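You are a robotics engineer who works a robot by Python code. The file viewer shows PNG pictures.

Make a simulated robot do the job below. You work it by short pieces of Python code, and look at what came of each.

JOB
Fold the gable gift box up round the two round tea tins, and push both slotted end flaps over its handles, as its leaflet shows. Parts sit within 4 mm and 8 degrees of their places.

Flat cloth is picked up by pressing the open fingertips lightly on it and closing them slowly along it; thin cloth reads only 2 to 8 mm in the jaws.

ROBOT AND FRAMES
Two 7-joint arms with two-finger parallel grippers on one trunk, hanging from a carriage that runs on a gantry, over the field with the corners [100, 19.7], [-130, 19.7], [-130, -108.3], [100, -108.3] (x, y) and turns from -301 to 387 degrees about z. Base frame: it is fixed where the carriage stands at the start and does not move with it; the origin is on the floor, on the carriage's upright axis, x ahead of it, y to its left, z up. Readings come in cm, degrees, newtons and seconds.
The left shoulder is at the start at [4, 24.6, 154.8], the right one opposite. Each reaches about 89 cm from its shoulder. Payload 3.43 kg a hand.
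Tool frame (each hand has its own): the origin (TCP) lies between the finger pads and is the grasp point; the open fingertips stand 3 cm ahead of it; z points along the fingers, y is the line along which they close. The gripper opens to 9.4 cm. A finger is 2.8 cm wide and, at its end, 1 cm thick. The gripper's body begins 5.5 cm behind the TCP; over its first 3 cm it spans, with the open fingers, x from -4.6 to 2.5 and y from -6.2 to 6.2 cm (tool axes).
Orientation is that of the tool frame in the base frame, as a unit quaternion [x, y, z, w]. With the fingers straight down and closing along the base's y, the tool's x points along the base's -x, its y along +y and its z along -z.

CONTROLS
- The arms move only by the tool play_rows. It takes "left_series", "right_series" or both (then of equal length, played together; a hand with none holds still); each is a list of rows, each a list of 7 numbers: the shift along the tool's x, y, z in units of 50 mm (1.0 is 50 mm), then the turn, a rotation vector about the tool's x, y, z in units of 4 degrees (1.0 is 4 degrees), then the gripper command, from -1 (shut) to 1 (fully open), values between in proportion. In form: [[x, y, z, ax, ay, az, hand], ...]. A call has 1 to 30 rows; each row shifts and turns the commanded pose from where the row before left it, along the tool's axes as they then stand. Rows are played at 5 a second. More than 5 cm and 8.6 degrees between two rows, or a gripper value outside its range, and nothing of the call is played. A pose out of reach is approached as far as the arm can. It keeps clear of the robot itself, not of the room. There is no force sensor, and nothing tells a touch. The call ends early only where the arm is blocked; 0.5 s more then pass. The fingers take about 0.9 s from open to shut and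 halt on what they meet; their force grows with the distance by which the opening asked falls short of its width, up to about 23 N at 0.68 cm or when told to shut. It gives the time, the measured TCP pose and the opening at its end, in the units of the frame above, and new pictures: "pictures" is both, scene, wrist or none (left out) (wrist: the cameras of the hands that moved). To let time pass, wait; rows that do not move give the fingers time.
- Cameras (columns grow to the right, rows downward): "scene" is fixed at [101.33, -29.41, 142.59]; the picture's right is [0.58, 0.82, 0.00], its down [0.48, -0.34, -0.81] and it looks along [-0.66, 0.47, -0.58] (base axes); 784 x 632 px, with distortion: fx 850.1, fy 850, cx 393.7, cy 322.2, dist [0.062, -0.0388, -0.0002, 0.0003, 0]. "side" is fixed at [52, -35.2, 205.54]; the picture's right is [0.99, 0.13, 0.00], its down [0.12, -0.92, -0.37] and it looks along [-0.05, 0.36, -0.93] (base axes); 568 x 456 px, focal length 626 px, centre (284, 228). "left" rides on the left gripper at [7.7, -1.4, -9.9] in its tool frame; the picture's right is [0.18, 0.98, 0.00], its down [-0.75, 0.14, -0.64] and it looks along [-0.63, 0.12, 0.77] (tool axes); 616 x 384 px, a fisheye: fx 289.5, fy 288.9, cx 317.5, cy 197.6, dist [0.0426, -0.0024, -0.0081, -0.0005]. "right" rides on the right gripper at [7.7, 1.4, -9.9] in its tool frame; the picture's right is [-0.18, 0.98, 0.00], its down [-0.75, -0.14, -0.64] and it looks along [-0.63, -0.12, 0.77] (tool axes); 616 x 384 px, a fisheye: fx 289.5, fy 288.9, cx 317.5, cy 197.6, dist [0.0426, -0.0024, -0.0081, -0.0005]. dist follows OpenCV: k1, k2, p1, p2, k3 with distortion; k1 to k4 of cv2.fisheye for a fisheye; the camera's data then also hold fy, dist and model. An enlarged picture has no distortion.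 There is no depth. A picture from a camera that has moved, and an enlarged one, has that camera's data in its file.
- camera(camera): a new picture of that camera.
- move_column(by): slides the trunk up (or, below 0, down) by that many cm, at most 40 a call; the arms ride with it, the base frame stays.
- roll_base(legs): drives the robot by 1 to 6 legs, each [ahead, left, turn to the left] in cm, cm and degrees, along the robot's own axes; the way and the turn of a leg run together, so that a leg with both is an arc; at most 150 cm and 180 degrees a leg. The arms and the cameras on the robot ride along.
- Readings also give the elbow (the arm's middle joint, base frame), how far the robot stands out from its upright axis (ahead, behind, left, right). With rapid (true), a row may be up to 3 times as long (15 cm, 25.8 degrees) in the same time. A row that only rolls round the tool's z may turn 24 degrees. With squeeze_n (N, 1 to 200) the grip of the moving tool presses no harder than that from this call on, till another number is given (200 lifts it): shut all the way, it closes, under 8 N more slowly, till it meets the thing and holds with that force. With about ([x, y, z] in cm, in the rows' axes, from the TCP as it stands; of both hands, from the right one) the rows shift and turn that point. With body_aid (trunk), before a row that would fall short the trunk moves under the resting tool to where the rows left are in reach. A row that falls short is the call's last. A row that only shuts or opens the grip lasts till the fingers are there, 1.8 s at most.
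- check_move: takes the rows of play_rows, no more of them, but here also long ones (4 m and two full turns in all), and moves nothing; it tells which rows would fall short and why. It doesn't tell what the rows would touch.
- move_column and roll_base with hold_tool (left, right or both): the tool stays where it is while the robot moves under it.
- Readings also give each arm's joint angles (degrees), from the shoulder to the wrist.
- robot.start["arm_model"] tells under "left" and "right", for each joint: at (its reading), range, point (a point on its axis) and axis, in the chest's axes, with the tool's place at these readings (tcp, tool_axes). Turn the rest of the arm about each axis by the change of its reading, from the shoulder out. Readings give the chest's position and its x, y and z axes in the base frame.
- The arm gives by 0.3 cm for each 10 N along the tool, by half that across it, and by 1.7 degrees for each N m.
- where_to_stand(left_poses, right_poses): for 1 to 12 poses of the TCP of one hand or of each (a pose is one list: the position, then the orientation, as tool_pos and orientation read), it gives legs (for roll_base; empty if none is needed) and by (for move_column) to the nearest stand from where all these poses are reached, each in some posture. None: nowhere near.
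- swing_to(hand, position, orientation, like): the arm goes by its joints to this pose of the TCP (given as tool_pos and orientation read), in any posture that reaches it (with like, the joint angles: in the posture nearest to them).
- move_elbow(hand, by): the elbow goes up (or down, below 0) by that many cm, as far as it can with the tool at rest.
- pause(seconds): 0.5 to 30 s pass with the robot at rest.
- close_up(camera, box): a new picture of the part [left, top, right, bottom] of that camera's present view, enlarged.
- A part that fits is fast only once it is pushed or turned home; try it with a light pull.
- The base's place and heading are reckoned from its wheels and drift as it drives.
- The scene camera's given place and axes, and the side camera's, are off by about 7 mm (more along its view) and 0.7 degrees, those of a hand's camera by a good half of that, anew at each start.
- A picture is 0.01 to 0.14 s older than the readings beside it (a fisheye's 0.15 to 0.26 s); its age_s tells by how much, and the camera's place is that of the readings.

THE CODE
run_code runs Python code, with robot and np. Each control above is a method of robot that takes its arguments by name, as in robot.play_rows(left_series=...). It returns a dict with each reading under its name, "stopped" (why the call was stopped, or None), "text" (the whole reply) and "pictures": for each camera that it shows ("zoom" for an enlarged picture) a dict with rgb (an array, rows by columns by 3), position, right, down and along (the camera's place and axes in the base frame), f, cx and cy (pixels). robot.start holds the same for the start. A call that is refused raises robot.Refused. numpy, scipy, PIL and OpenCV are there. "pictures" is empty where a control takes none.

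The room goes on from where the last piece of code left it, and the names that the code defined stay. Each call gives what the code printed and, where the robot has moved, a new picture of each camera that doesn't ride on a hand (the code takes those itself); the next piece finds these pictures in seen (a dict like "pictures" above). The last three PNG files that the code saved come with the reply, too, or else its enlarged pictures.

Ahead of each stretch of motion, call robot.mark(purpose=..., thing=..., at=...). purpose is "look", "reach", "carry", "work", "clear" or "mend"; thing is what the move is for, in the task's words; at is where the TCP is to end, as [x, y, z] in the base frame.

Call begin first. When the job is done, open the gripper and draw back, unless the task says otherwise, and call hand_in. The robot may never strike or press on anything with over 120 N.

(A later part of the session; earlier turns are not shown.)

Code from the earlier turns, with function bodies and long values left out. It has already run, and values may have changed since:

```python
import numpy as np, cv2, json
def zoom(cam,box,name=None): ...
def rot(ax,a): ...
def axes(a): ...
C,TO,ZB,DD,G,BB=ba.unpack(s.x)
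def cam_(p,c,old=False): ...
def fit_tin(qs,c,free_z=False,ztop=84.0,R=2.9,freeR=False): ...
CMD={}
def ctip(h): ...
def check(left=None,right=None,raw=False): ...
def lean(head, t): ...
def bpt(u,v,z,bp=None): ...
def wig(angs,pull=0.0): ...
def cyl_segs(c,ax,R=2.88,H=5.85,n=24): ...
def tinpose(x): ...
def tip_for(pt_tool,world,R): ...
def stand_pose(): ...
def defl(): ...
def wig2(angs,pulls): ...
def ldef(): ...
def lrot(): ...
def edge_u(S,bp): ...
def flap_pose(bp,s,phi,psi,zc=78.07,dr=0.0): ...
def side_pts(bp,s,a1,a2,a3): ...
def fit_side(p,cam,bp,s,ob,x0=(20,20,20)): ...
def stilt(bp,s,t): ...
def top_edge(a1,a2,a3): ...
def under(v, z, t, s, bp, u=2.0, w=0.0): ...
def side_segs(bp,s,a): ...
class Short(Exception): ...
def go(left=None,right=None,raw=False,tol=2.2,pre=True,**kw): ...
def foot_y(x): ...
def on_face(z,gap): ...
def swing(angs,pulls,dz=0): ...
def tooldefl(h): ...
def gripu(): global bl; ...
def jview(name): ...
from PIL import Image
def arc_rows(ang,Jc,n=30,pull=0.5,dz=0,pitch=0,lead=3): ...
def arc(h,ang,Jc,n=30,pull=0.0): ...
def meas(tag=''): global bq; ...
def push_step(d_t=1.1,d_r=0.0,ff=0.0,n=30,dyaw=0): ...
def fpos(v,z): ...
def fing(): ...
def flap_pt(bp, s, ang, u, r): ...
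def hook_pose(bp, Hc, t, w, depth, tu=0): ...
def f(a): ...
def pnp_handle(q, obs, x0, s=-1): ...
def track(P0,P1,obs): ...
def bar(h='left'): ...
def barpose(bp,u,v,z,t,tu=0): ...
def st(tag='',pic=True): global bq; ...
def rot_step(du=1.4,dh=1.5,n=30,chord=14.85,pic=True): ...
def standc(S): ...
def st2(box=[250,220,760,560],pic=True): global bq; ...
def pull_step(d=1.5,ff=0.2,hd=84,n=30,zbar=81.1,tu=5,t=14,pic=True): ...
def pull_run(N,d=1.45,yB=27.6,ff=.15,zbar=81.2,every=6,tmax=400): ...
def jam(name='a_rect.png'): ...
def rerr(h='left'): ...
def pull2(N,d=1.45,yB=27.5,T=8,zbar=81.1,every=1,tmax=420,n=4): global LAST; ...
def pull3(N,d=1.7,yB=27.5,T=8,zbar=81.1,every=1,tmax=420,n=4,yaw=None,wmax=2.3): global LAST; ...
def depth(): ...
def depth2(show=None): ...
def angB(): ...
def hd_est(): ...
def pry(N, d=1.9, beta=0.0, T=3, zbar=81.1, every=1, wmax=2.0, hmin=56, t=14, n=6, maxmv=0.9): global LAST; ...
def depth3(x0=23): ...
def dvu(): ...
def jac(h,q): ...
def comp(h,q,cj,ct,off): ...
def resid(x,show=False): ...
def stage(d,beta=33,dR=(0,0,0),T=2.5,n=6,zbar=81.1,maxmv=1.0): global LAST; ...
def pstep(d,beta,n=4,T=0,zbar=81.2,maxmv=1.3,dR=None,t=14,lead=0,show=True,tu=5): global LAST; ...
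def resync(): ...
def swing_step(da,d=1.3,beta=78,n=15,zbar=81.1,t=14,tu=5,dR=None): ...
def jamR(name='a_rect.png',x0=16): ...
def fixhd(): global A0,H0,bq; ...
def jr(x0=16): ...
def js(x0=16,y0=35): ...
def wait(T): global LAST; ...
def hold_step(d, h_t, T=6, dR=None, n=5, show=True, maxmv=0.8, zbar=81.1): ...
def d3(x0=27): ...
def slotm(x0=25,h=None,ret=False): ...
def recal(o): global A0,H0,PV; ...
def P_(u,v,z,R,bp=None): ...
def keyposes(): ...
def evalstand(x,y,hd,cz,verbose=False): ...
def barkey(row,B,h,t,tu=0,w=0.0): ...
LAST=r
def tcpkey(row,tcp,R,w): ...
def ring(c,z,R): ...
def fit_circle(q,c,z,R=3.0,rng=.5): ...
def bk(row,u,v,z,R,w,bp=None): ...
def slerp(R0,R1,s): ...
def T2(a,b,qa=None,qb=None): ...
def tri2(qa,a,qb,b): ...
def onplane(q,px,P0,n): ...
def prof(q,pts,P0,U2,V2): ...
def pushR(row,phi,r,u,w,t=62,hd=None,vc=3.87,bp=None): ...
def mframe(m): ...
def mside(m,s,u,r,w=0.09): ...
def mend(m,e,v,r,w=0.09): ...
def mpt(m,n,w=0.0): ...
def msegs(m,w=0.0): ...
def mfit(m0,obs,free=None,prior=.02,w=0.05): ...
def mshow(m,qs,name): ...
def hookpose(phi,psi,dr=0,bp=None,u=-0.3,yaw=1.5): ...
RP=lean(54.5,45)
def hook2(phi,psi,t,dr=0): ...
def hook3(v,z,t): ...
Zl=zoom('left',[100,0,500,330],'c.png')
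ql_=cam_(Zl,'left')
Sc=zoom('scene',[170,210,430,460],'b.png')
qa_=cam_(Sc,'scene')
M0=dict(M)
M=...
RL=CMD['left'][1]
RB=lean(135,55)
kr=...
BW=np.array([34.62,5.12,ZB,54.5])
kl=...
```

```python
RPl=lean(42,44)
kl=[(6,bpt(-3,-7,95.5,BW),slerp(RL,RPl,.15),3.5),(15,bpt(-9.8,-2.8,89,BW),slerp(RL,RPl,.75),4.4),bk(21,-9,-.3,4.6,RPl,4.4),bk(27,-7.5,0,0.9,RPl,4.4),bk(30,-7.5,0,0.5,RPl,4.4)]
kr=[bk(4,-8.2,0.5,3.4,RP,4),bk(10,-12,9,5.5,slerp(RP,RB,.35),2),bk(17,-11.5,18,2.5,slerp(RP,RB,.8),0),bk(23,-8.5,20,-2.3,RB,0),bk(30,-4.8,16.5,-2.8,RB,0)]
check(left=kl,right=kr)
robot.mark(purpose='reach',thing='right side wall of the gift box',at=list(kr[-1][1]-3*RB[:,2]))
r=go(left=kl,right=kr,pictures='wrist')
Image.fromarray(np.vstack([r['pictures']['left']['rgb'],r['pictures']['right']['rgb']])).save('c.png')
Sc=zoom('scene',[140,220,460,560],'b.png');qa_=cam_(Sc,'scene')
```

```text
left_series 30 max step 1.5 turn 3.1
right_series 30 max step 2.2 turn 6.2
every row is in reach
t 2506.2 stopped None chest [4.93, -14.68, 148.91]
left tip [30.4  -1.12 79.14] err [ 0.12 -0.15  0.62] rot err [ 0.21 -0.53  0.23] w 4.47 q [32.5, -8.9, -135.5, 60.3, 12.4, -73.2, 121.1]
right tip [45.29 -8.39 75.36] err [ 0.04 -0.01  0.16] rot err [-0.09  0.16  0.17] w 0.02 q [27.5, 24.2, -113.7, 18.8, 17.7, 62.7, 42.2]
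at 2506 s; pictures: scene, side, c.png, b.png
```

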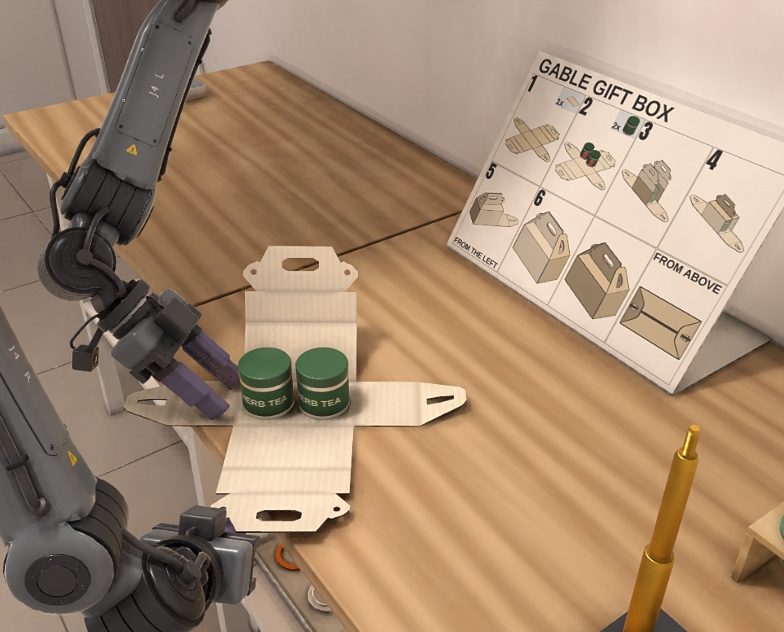

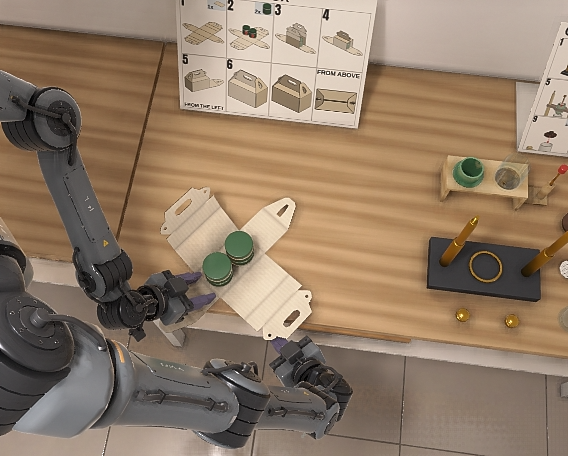

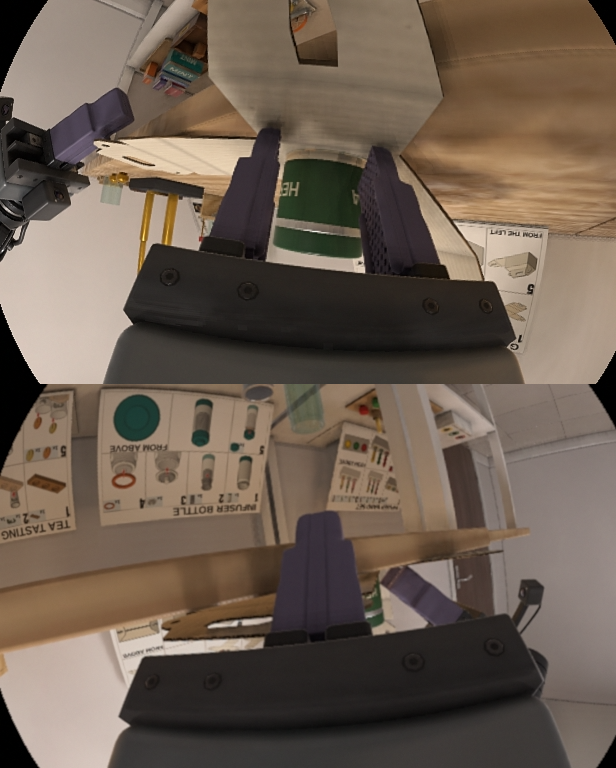

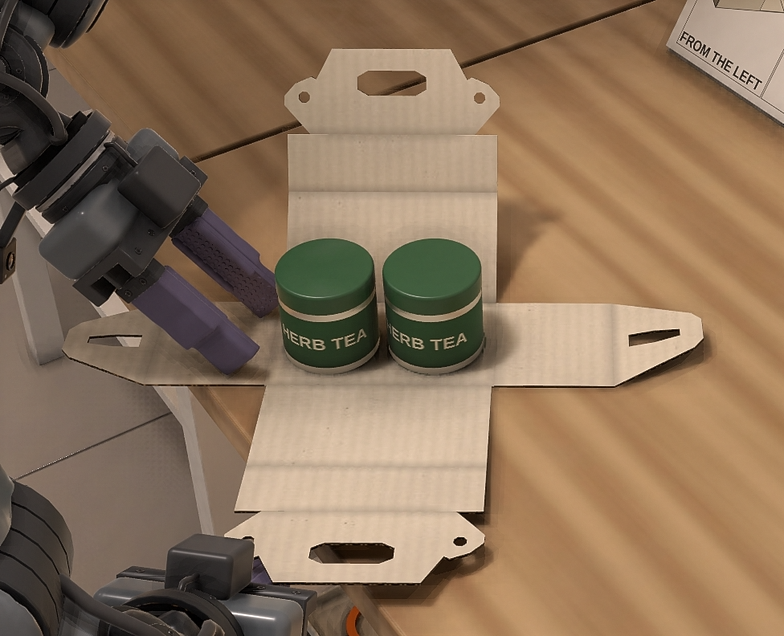

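```python
kr=[(5,bpt(-4.6,16.2,78.0,BW),lean(136,56),0),pushR(11,22,12.1,-3.8,0,t=58,hd=139),pushR(17,38,12.1,-2.0,3,t=60,hd=142),pushR(24,54,12.0,0,7,t=62)]
check(right=kr)
robot.mark(purpose='work',thing='right side wall of the gift box',at=list(kr[-1][1]-3*kr[-1][2][:,2]))
r=go(right=kr,pictures='wrist')
Image.fromarray(np.vstack([robot.camera(camera='left')['pictures']['left']['rgb'],r['pictures']['right']['rgb']])).save('c.png')
Sc=zoom('scene',[140,220,460,500],'b.png');qa_=cam_(Sc,'scene');Zs=zoom('side',[140,170,320,350],'a.png');qb_=cam_(Zs,'side')
```

```text
right_series 24 max step 0.7 turn 0.7
every row is in reach
t 2511.7 stopped None chest [4.95, -14.68, 148.9]
right tip [44.11 -1.51 86.86] err [0.07 0.08 0.16] rot err [ 0.01 -0.36 -0.02] w 6.95 q [52.1, 36.1, -131.1, 56.4, 18.3, 54.2, 45.5]
at 2512 s; pictures: scene, side, c.png, b.png, a.png
```

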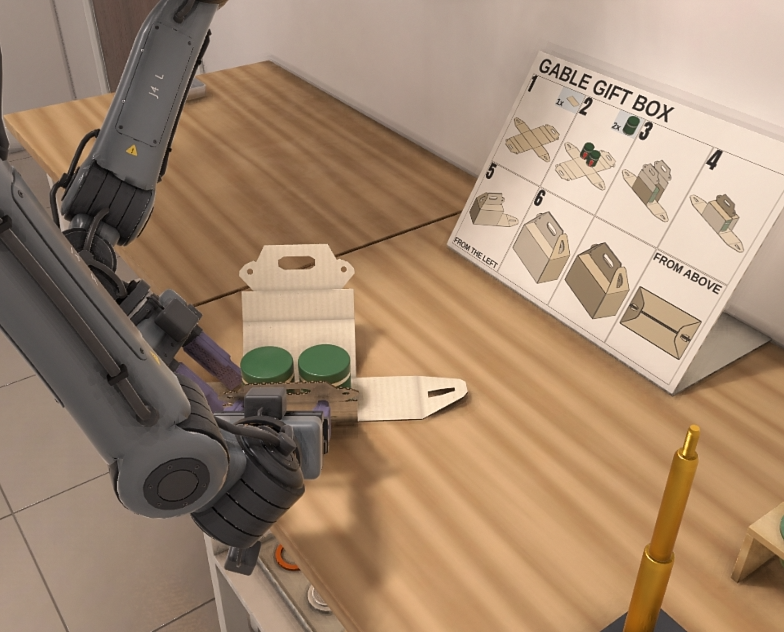

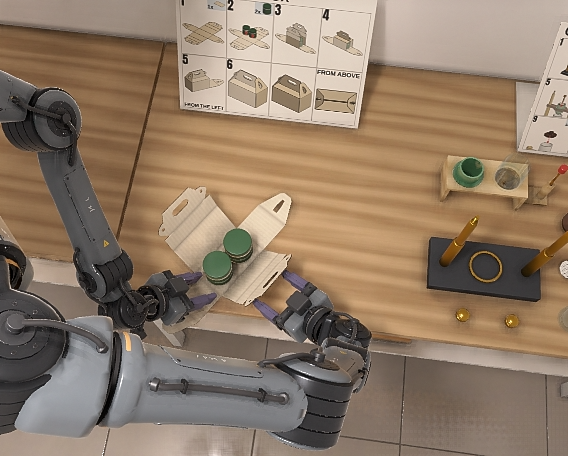

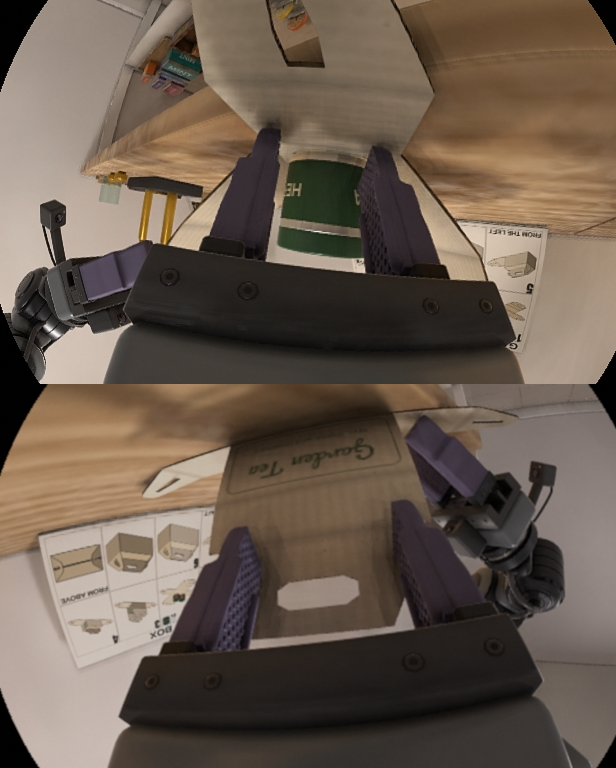

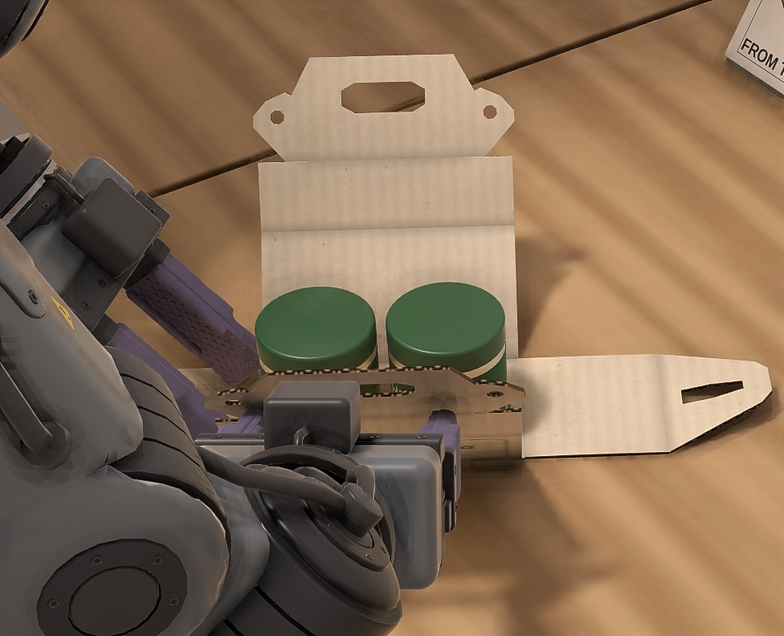

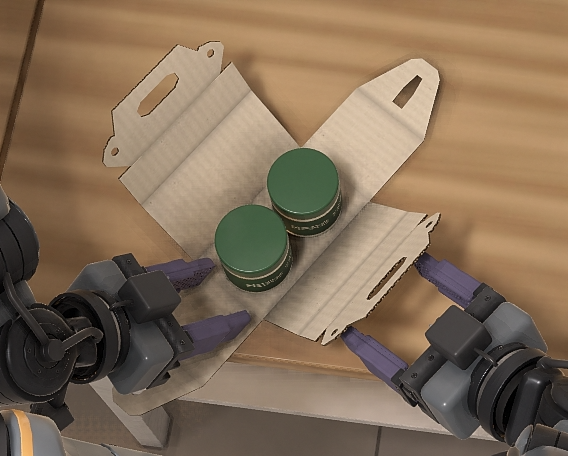

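```python
M0=dict(M);M0.update(R1=48,R2=15,R3=3,hd=57.5)
M=mfit(M0,[(qb_,dict(cLF=(301,147),cRF=(370,202),cRN=(264,320),rLN=(118,179),rLF=(232,63),hLN=(114,151),hLF=(211,53),tLN=(112,114),tLF=(178,45),rRF=(426,212),rRN=(319,341),hRN=(334,333),hRF=(430,222),gFL=(356,88),gFR=(425,141),pFL=(421,58),pFR=(436,69))),
 (qa_,dict(rLN=(259,163),rLF=(511,156),wLN=(261,232),wLF=(514,226),hLN=(277,117),hLF=(490,112),tLF=(453,55),tLN=(309,58),cLF=(519,358),cRF=(523,457),gFL=(660,354),gFR=(671,452),hRF=(493,394),hRN=(233,403),tRN=(272,372),tRF=(447,368)))],free=['x','y','z','hd','roll','pitch','L1','L2','L3','R1','R2','R3','F1','F2'],w=.09)
mshow(M,[qa_,qb_],'a.png')
def tinsrel(m,qs,zt=6.0):
    O_,R=mframe(m)
    for u in (-3.17,3.17):
        c=O_+R@[u,0,zt]
        try: o=fit_tin(qs,c,ztop=c[2]);X=R.T@(o[0][:3]-O_);print('tin u %.2f v %.2f'%(X[0],-X[1]),o[1:])
        except Exception as e: print('tin?',e)
tinsrel(M,[qb_]);tinsrel(M,[qa_])
```

```text
{'x': 34.49, 'y': 5.57, 'z': 77.99, 'hd': 57.6, 'roll': 0.0, 'pitch': 0.2, 'L1': 43.8, 'L2': 16.9, 'L3': 4.9, 'R1': 46.2, 'R2': 21.4, 'R3': -5.7, 'N1': 0.0, 'N2': 0.0, 'F1': -0.4, 'F2': 20.4} res px med/max 1.0 4.0
tin u -3.26 v -0.04 ([26], np.float64(0.011))
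tin u 3.12 v -0.07 ([29], np.float64(0.017))
tin u -3.26 v -0.05 ([29], np.float64(0.002))
tin u 3.13 v -0.07 ([29], np.float64(0.001))
at 2512 s; pictures: a.png
```

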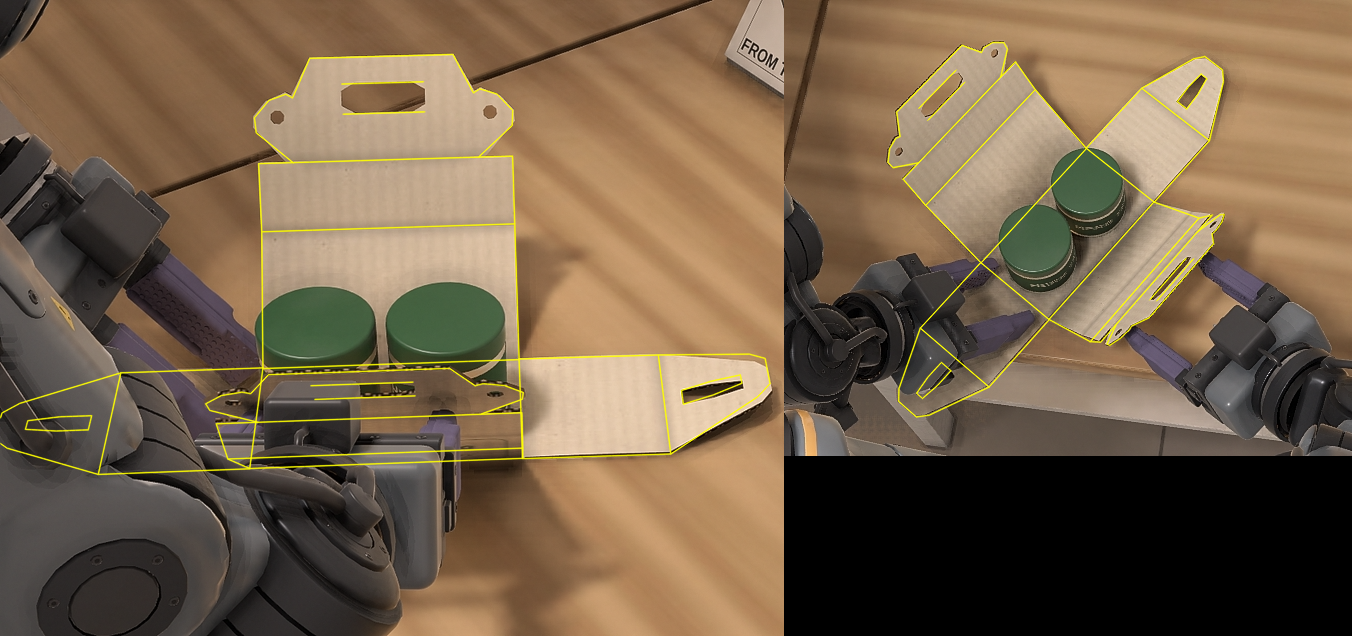

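```python
BW=np.array([34.49,5.57,ZB,57.6]);U_,V_=axes(BW[3])
kl=[(4,ctip('left')+[0,0,-0.3],RPl,4.4)]
kr=[pushR(3,55,12.0,-0.3,7,hd=144.5),pushR(10,70,11.95,-1,6.5,hd=144.5),pushR(17,88,11.85,-1.2,6.5,hd=144.5),pushR(23,100,11.7,-1.2,6.5,hd=144.5)]
check(left=kl,right=kr)
robot.mark(purpose='work',thing='right side wall of the gift box',at=list(kr[-1][1]-3*kr[-1][2][:,2]))
r=go(left=kl,right=kr,pictures='wrist')
Image.fromarray(np.vstack([r['pictures']['left']['rgb'],r['pictures']['right']['rgb']])).save('c.png')
Sc=zoom('scene',[140,220,460,500],'b.png');qa_=cam_(Sc,'scene');Zs=zoom('side',[140,170,320,350],'a.png');qb_=cam_(Zs,'side')
```

```text
left_series 23 max step 0.1 turn 0.0
right_series 23 max step 0.6 turn 0.0
every row is in reach
t 2517.1 stopped None chest [4.9, -14.58, 149.03]
left tip [30.62 -1.09 79.14] err [ 0.34 -0.13  0.91] rot err [ 0.38 -0.62  0.54] w 4.47 q [32.8, -9.6, -136.0, 59.7, 9.9, -73.3, 124.0]
right tip [35.96  3.36 88.71] err [0.02 0.17 0.1 ] rot err [-0.03 -0.35  0.13] w 6.47 q [54.0, 35.8, -125.7, 71.6, 6.3, 40.3, 38.5]
at 2517 s; pictures: scene, side, c.png, b.png, a.png
```

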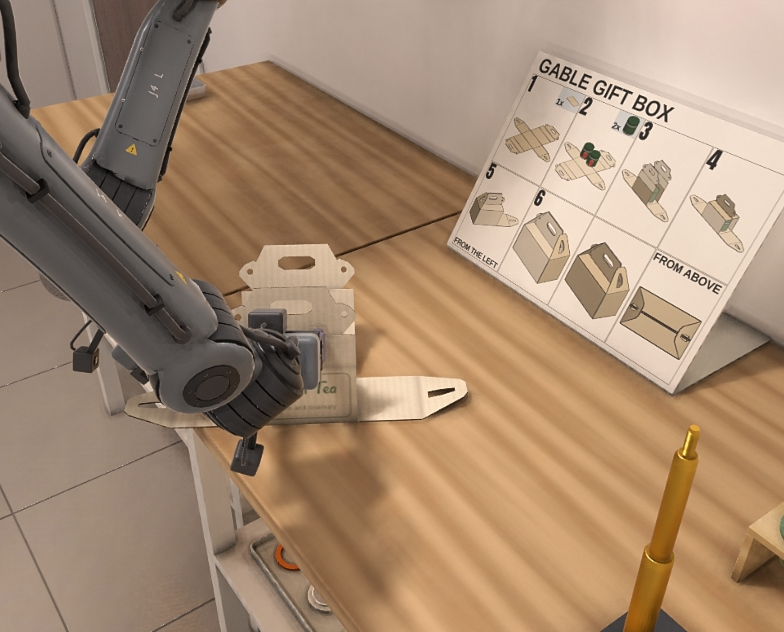

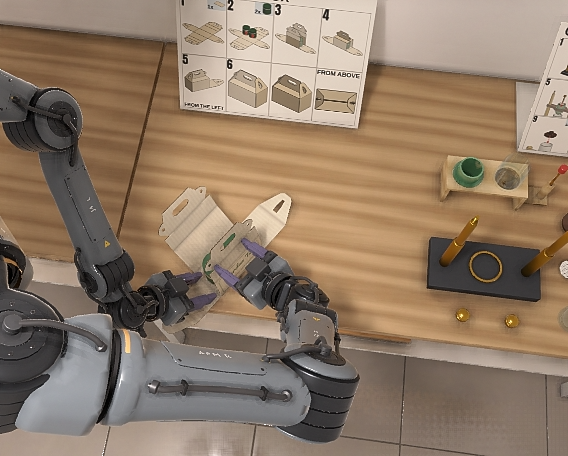

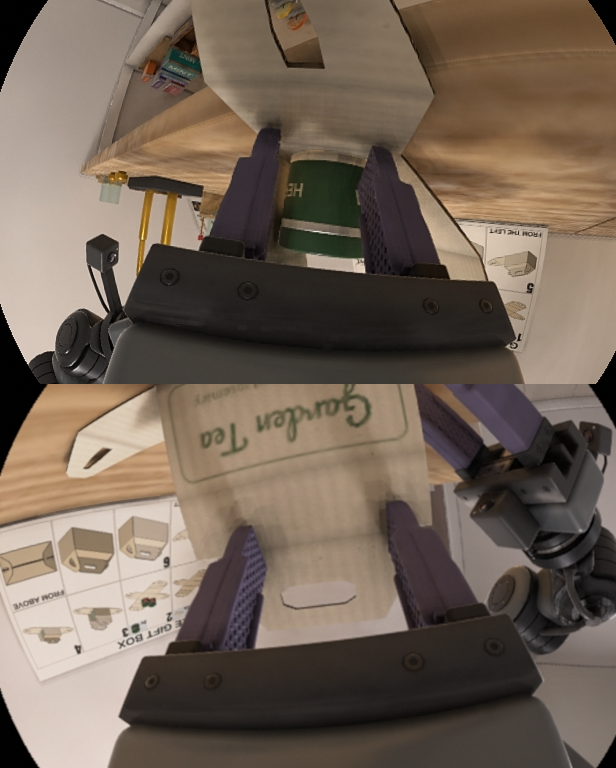

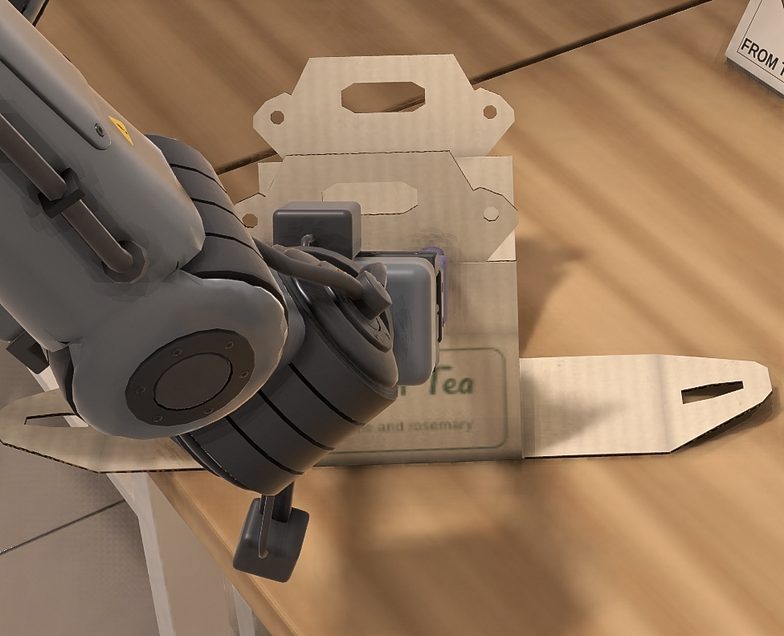

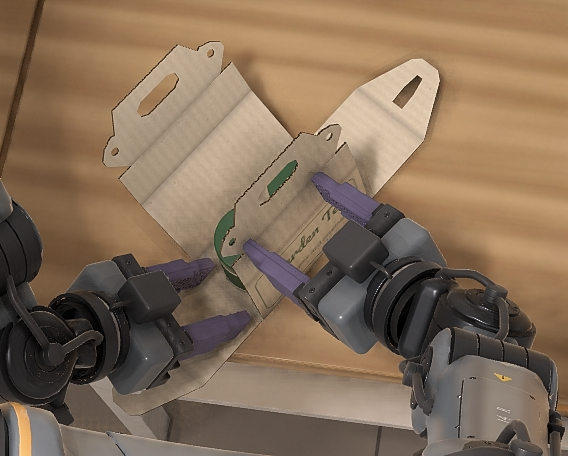

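```python
M0=dict(M);M0.update(R1=90,R2=25,R3=0)
M=mfit(M0,[(qb_,dict(cRF=(370,202),cRN=(264,320),hRN=(232,242),hRF=(331,134),tRN=(236,203),tRF=(301,132),rRF=(344,143),wRF=(358,160))),
 (qa_,dict(cRF=(523,457),hRF=(491,213),hRN=(250,220),tRN=(284,156),tRF=(449,151),rRF=(515,262),wRF=(519,324)))],free=['R1','R2','R3'],w=-.05)
mshow(M,[qa_,qb_],'a.png')
kr=[pushR(6,82,11.85,-.8,6.8,hd=146),pushR(14,58,12.0,0,7)]
robot.mark(purpose='work',thing='right side wall of the gift box',at=list(kr[-1][1]-3*kr[-1][2][:,2]))
r=go(right=kr,pictures='wrist')
Sc=zoom('scene',[140,220,460,500],'b.png');qa_=cam_(Sc,'scene');Zs=zoom('side',[140,170,320,350],'c.png');qb_=cam_(Zs,'side')
```

```text
{'x': 34.49, 'y': 5.57, 'z': 77.99, 'hd': 57.6, 'roll': 0.0, 'pitch': 0.2, 'L1': 43.8, 'L2': 16.9, 'L3': 4.9, 'R1': 103.4, 'R2': -5.8, 'R3': 8.3, 'N1': 0.0, 'N2': 0.0, 'F1': -0.4, 'F2': 20.4} res px med/max 1.1 6.3
t 2521.0 stopped None chest [4.9, -14.58, 149.03]
right tip [43.66 -0.08 87.34] err [-0.01  0.17  0.16] rot err [ 0.07 -0.24 -0.06] w 7.07 q [52.1, 35.1, -125.1, 55.5, 5.3, 56.8, 36.2]
at 2521 s; pictures: scene, side, a.png, b.png, c.png
```

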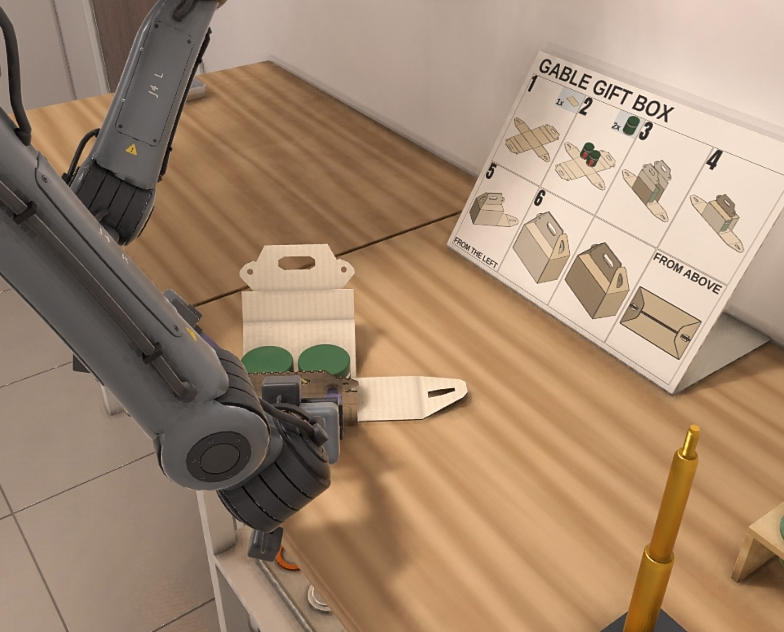

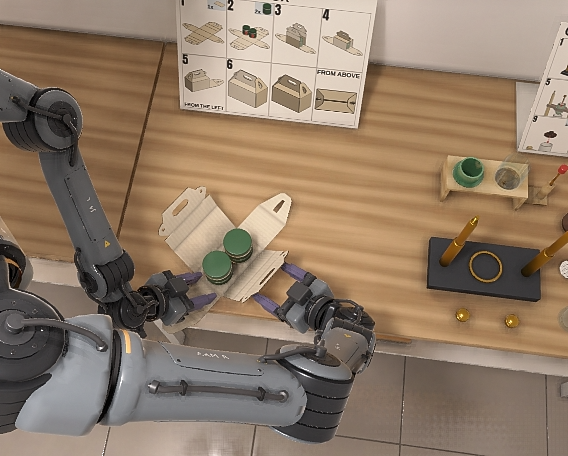

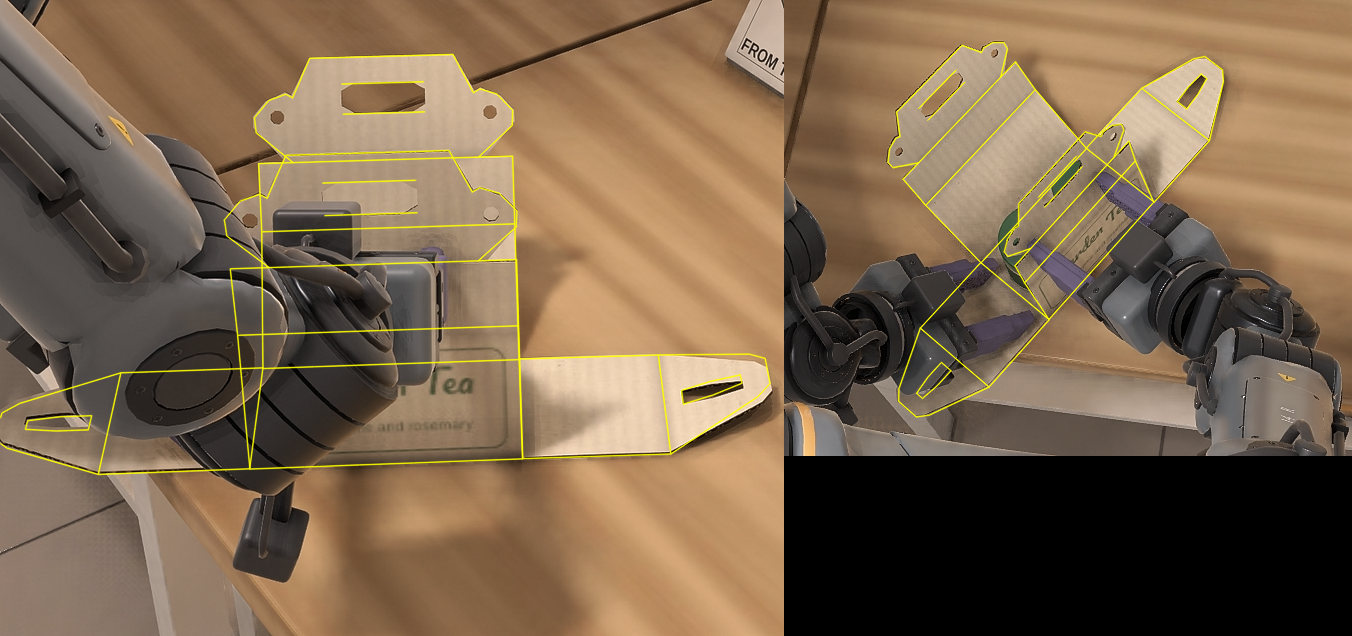

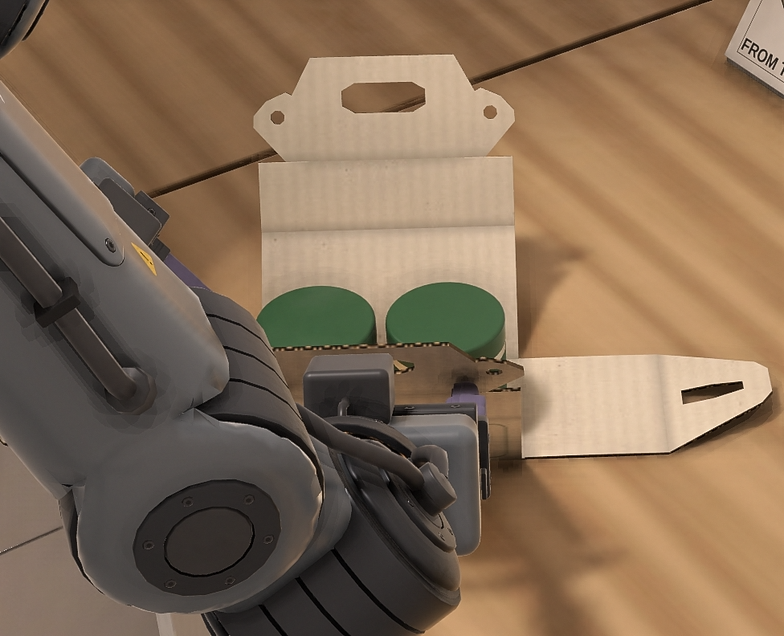

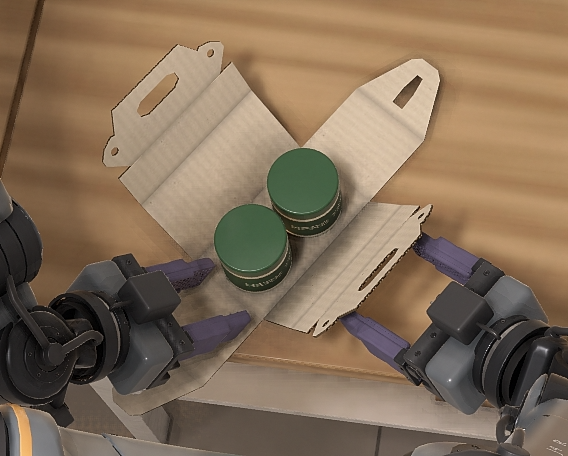

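```python
M0=dict(M);M0.update(R1=55,R2=12,R3=0)
M=mfit(M0,[(qb_,dict(cLF=(301,147),cRF=(370,202),cRN=(264,320),rLN=(118,179),rLF=(232,63),hLN=(114,151),hLF=(211,53),rRF=(417,206),rRN=(311,334),wRF=(401,205),wRN=(297,329),hRN=(325,323),hRF=(422,214),gFL=(356,88),gFR=(425,141))),
 (qa_,dict(rLN=(259,163),rLF=(511,156),hLN=(277,117),hLF=(490,112),cLF=(519,358),cRF=(523,457),gFL=(660,354),gFR=(671,452),hRF=(493,371),tRF=(448,343),rRF=(522,389)))],free=['x','y','hd','L1','L2','L3','R1','R2','R3','F1'],w=.05)
mshow(M,[qa_,qb_],'a.png')
M['z']=78.05;tinsrel(M,[qb_]);tinsrel(M,[qa_])
print(LAST['left_joint angles'],LAST['right_joint angles'],LAST['left_elbow'],LAST['right_elbow'])
```

```text
{'x': 34.47, 'y': 5.6, 'z': 77.99, 'hd': 57.6, 'roll': 0.0, 'pitch': 0.2, 'L1': 44.5, 'L2': 17.7, 'L3': -0.6, 'R1': 57.4, 'R2': 3.1, 'R3': 1.7, 'N1': 0.0, 'N2': 0.0, 'F1': -0.4, 'F2': 20.4} res px med/max 0.8 3.4
tin u -3.29 v -0.04 ([25], np.float64(0.015))
tin u 3.08 v -0.00 ([29], np.float64(0.005))
tin u -3.26 v 0.01 ([29], np.float64(0.012))
tin u 3.12 v 0.06 ([29], np.float64(0.006))
[32.8, -9.6, -136.0, 59.7, 9.9, -73.3, 124.0] [52.1, 35.1, -125.1, 55.5, 5.3, 56.8, 36.2] [7.23, 11.41, 119.83] [52.71, -26.08, 129.66]
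at 2521 s; pictures: a.png
```

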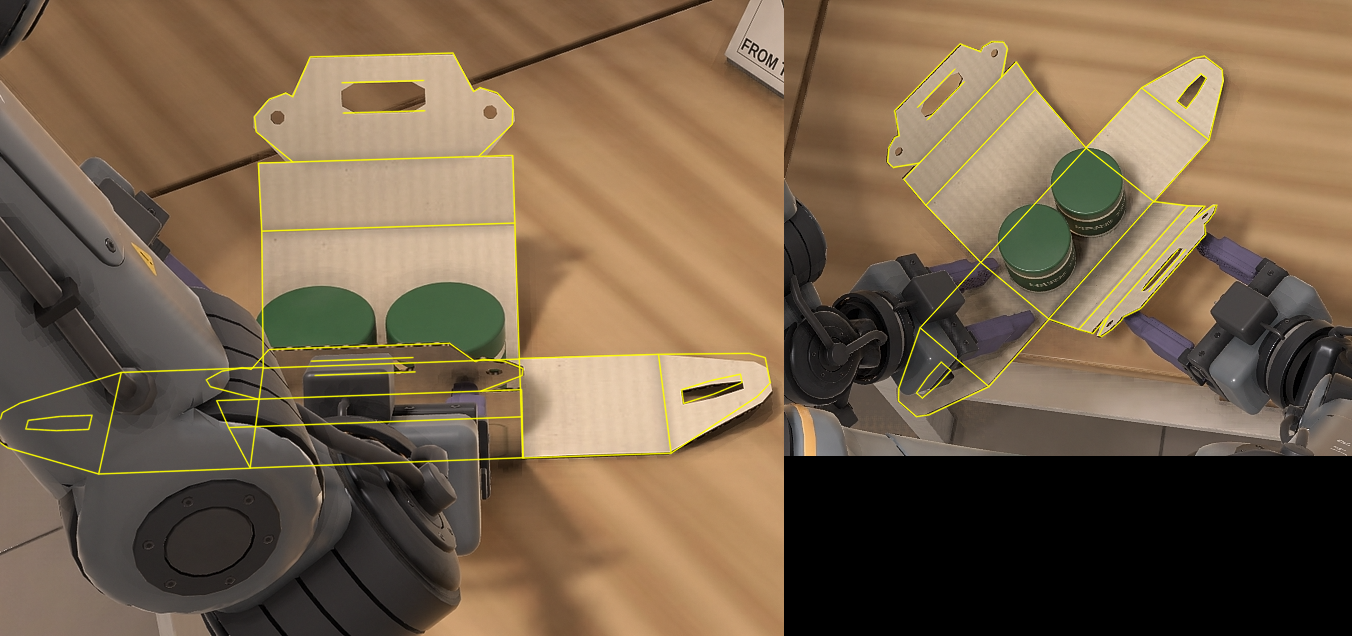

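```python
BW=np.array([34.45,5.58,ZB,57.6]);U_,V_=axes(BW[3])
def Akey(row,vo,zo,t,w,u=0.5,pitch=0,bp=None):
    # (vo,zo): inner tip edge of the outer (left) finger
    bp=BW if bp is None else bp;Ub_,Vb_=axes(bp[3]);R=rot(Vb_,pitch)@stilt(bp,-1,t);y=R[:,1]*np.sign(R[:,1]@Vb_)
    return (row,bpt(u,vo,78+zo,bp)+w/2*y,R,w)
RA=stilt(BW,-1,-38)
def arcL(phi,r): f=np.radians(phi);return -(3.87+r*np.cos(f)+.1*np.sin(f)),.09+r*np.sin(f)-.1*np.cos(f)
ka=Akey(22,-13.4,8.9,-38,9.4,u=-9.5,pitch=10)
kl=[bk(5,-8.6,-.3,4,RPl,4.6),(13,bpt(-12,-5,87.5,BW),slerp(RPl,RA,.45),8),ka,Akey(30,-12.9,9.0,-38,9.4,u=0.3)]
kr=[(15,ctip('right'),None,7),pushR(30,58,12.1,0,7,t=68)]
check(left=kl,right=kr)
print(np.degrees(np.arctan2(9.5-.09,11.45-3.87)),np.hypot(9.41,7.58))
```

```text
left_series 30 max step 1.9 turn 4.1
right_series 30 max step 0.0 turn 0.6
every row is in reach
51.14765139954977 12.083232183484682
at 2521 s; pictures: scene, side
```

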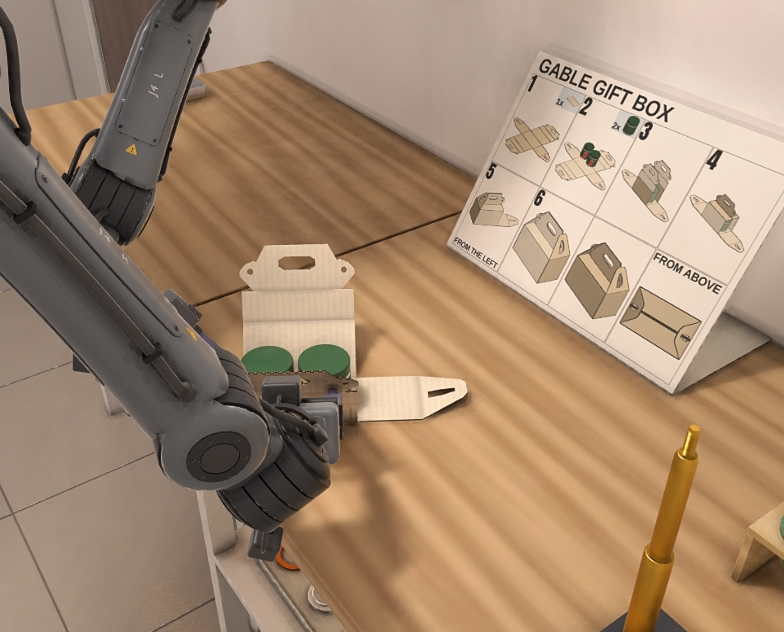

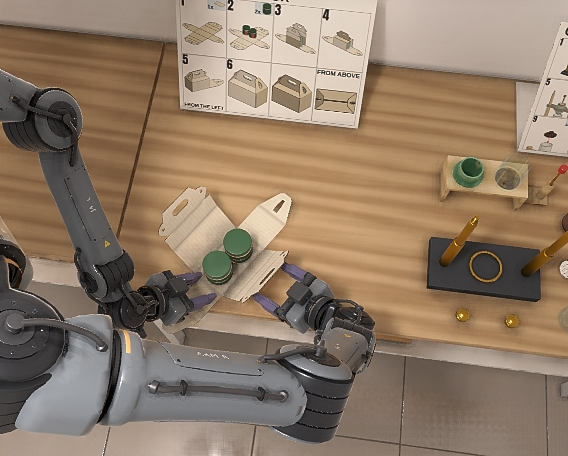

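```python
robot.mark(purpose='reach',thing='left handle of the gift box',at=list(kl[-1][1]-3*kl[-1][2][:,2]))
r=go(left=kl,right=kr,pictures='wrist')
Image.fromarray(np.vstack([r['pictures']['left']['rgb'],r['pictures']['right']['rgb']])).save('c.png')
Sc=zoom('scene',[140,200,460,480],'b.png');qa_=cam_(Sc,'scene');Zs=zoom('side',[140,170,320,350],'a.png');qb_=cam_(Zs,'side')
```

```text
t 2527.5 stopped None chest [4.91, -14.57, 148.9]
left tip [26.93 10.87 89.86] err [ 0.06  0.1  -0.04] rot err [ 0.12 -0.26  0.33] w 9.28 q [53.9, 37.1, -115.6, 99.1, -8.4, -14.7, 141.2]
right tip [43.47 -0.23 87.06] err [-0.12 -0.01 -0.15] rot err [-0.16 -0.38 -0.07] w 7.07 q [46.8, 32.8, -120.0, 47.3, 7.2, 65.8, 36.8]
at 2527 s; pictures: scene, side, c.png, b.png, a.png
```

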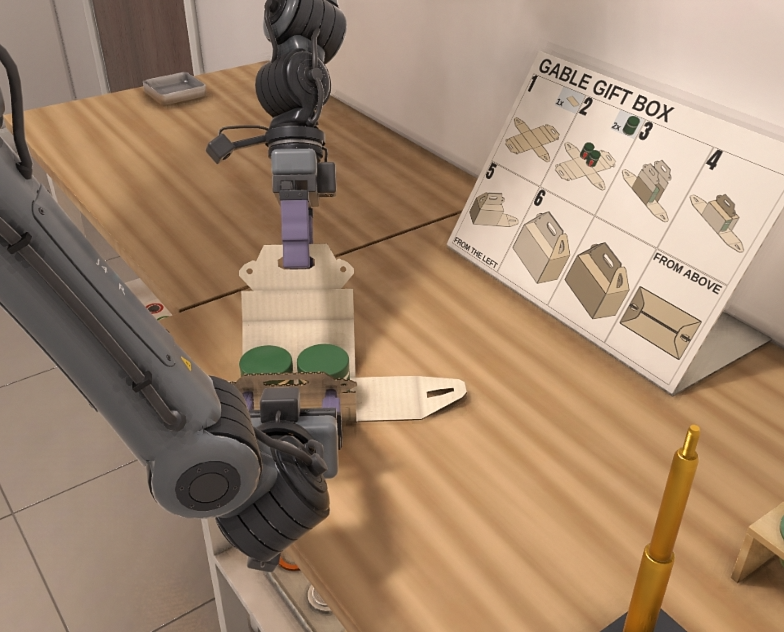

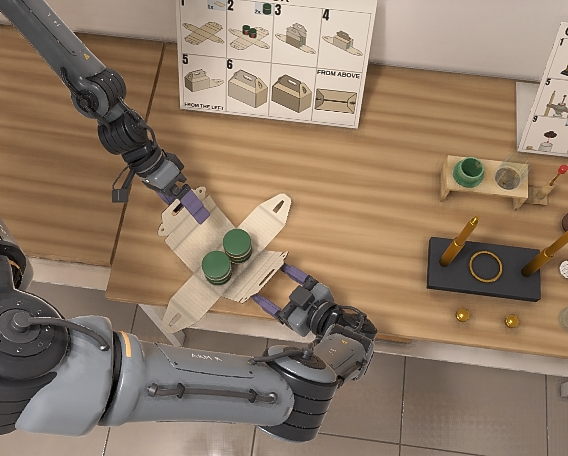

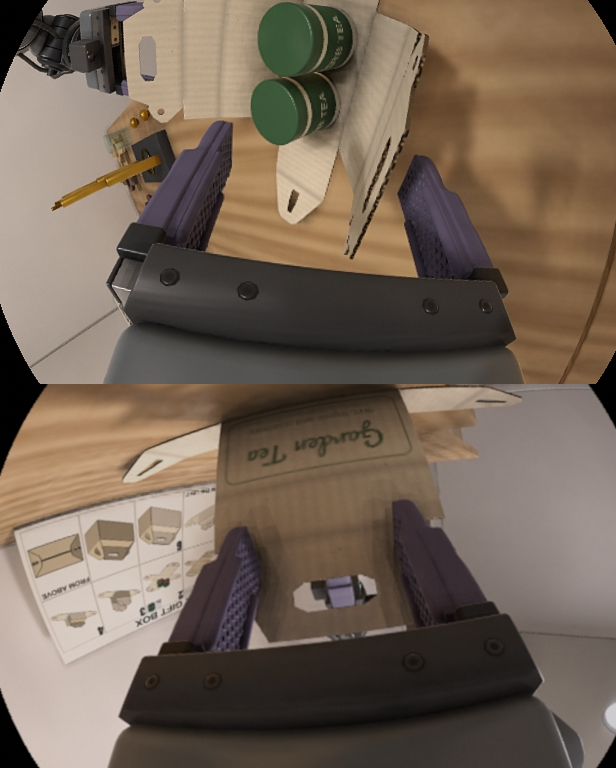

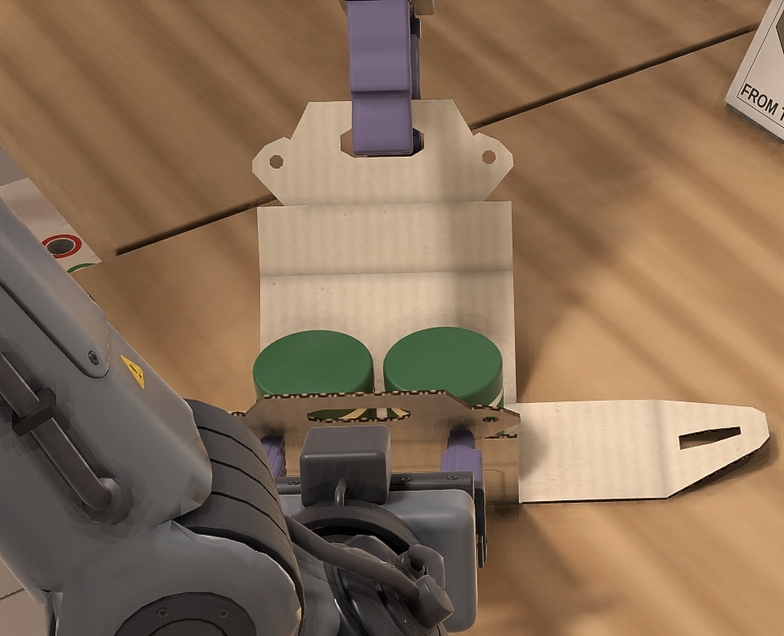

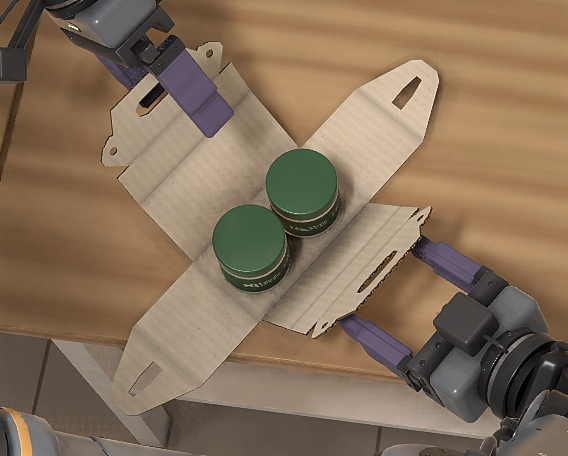

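```python
ql_=cam_(r['pictures']['left'],'left')
M=mfit(M,[(qb_,dict(cLF=(300,148),cRF=(369,203),cRN=(262,321),cLN=(191,261),rLN=(117,179),hLN=(113,151),hLF=(210,54),rRF=(416,207),rRN=(310,335),hRN=(324,324),hRF=(421,215),gFL=(355,90),gFR=(424,143),gNL=(135,327),gNR=(204,384))),
 (qa_,dict(rLN=(258,208),rLF=(510,201),hLN=(276,162),hLF=(489,157),cLF=(518,403),cRF=(521,503),gFL=(658,400),gFR=(668,498),hRF=(490,419),tRF=(445,391),tRN=(268,396)))],free=['x','y','hd','L1','L2','L3','R1','R2','R3','F1','N1'],w=.05)
mshow(M,[ql_,cam_(r['pictures']['right'],'right')],'a.png')
BW=np.array([M['x'],M['y'],ZB,M['hd']]);U_,V_=axes(BW[3])
kl=[Akey(5,*arcL(52,12.1),-38,9.4,u=0.3),Akey(12,*arcL(65,12.05),-38,9.4,u=0.3),Akey(20,*arcL(80,11.95),-38,9.4,u=0.3)]
kr=[pushR(5,58,12.1,0,7,t=68),pushR(12,66,12.05,0,7,t=69),pushR(20,78,12.0,0,7,t=70)]
check(left=kl,right=kr)
```

```text
{'x': 34.41, 'y': 5.53, 'z': 78.05, 'hd': 57.5, 'roll': 0.0, 'pitch': 0.2, 'L1': 43.4, 'L2': 18.7, 'L3': 1.4, 'R1': 47.0, 'R2': 33.1, 'R3': -16.9, 'N1': 1.9, 'N2': 0.0, 'F1': -1.1, 'F2': 20.4} res px med/max 1.0 4.4
left_series 20 max step 0.5 turn 0.0
right_series 20 max step 0.4 turn 0.2
every row is in reach
at 2527 s; pictures: scene, side, a.png
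```

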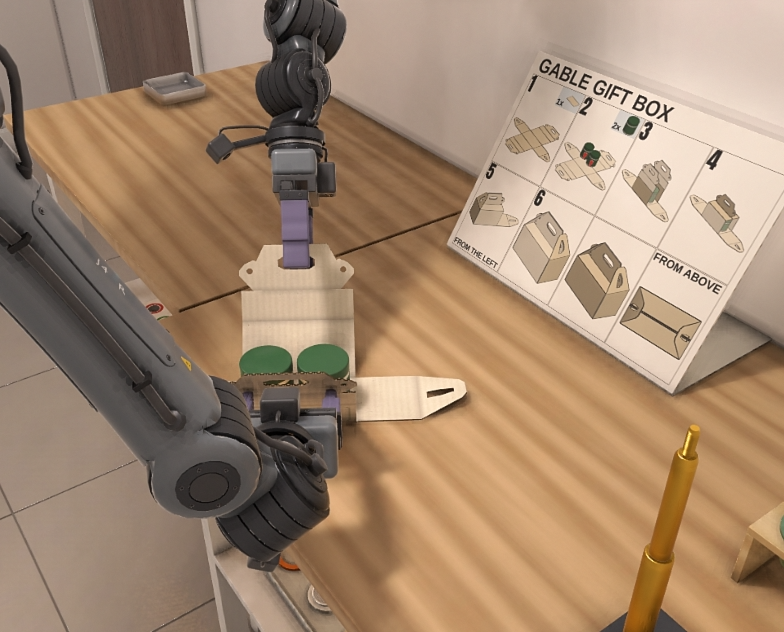

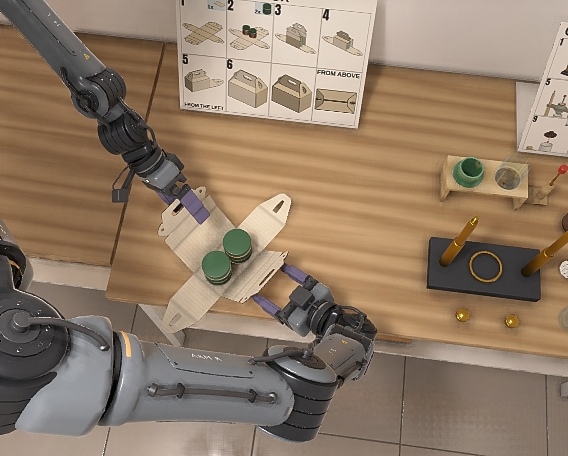

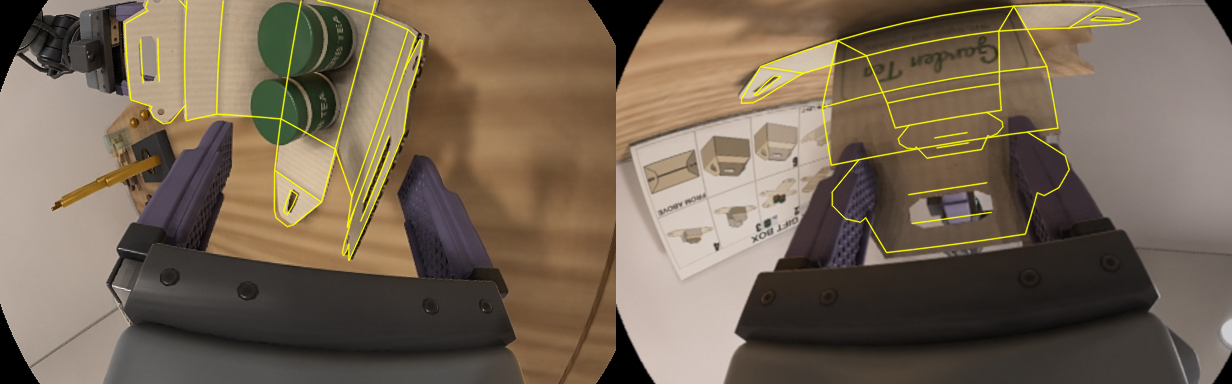

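```python
robot.mark(purpose='work',thing='side walls of the gift box',at=list(kl[-1][1]-3*kl[-1][2][:,2]))
r=go(left=kl,right=kr,pictures='wrist')
Zl=zoom('left',[120,0,480,330],'c.png');ql_=cam_(Zl,'left')
Sc=zoom('scene',[140,200,460,480],'b.png');qa_=cam_(Sc,'scene');Zs=zoom('side',[140,170,320,350],'a.png');qb_=cam_(Zs,'side')
```

```text
t 2532.4 stopped None chest [4.91, -14.57, 148.92]
left tip [32.69  7.03 93.01] err [0.1  0.01 0.27] rot err [-0.29  0.17 -0.08] w 9.28 q [55.6, 29.1, -111.2, 98.5, -15.4, -19.2, 147.9]
right tip [40.22  1.98 88.7 ] err [0.   0.15 0.  ] rot err [-0.21 -0.37 -0.  ] w 7.07 q [48.2, 33.6, -119.6, 54.9, 6.6, 60.9, 37.0]
at 2532 s; pictures: scene, side, c.png, b.png, a.png
```

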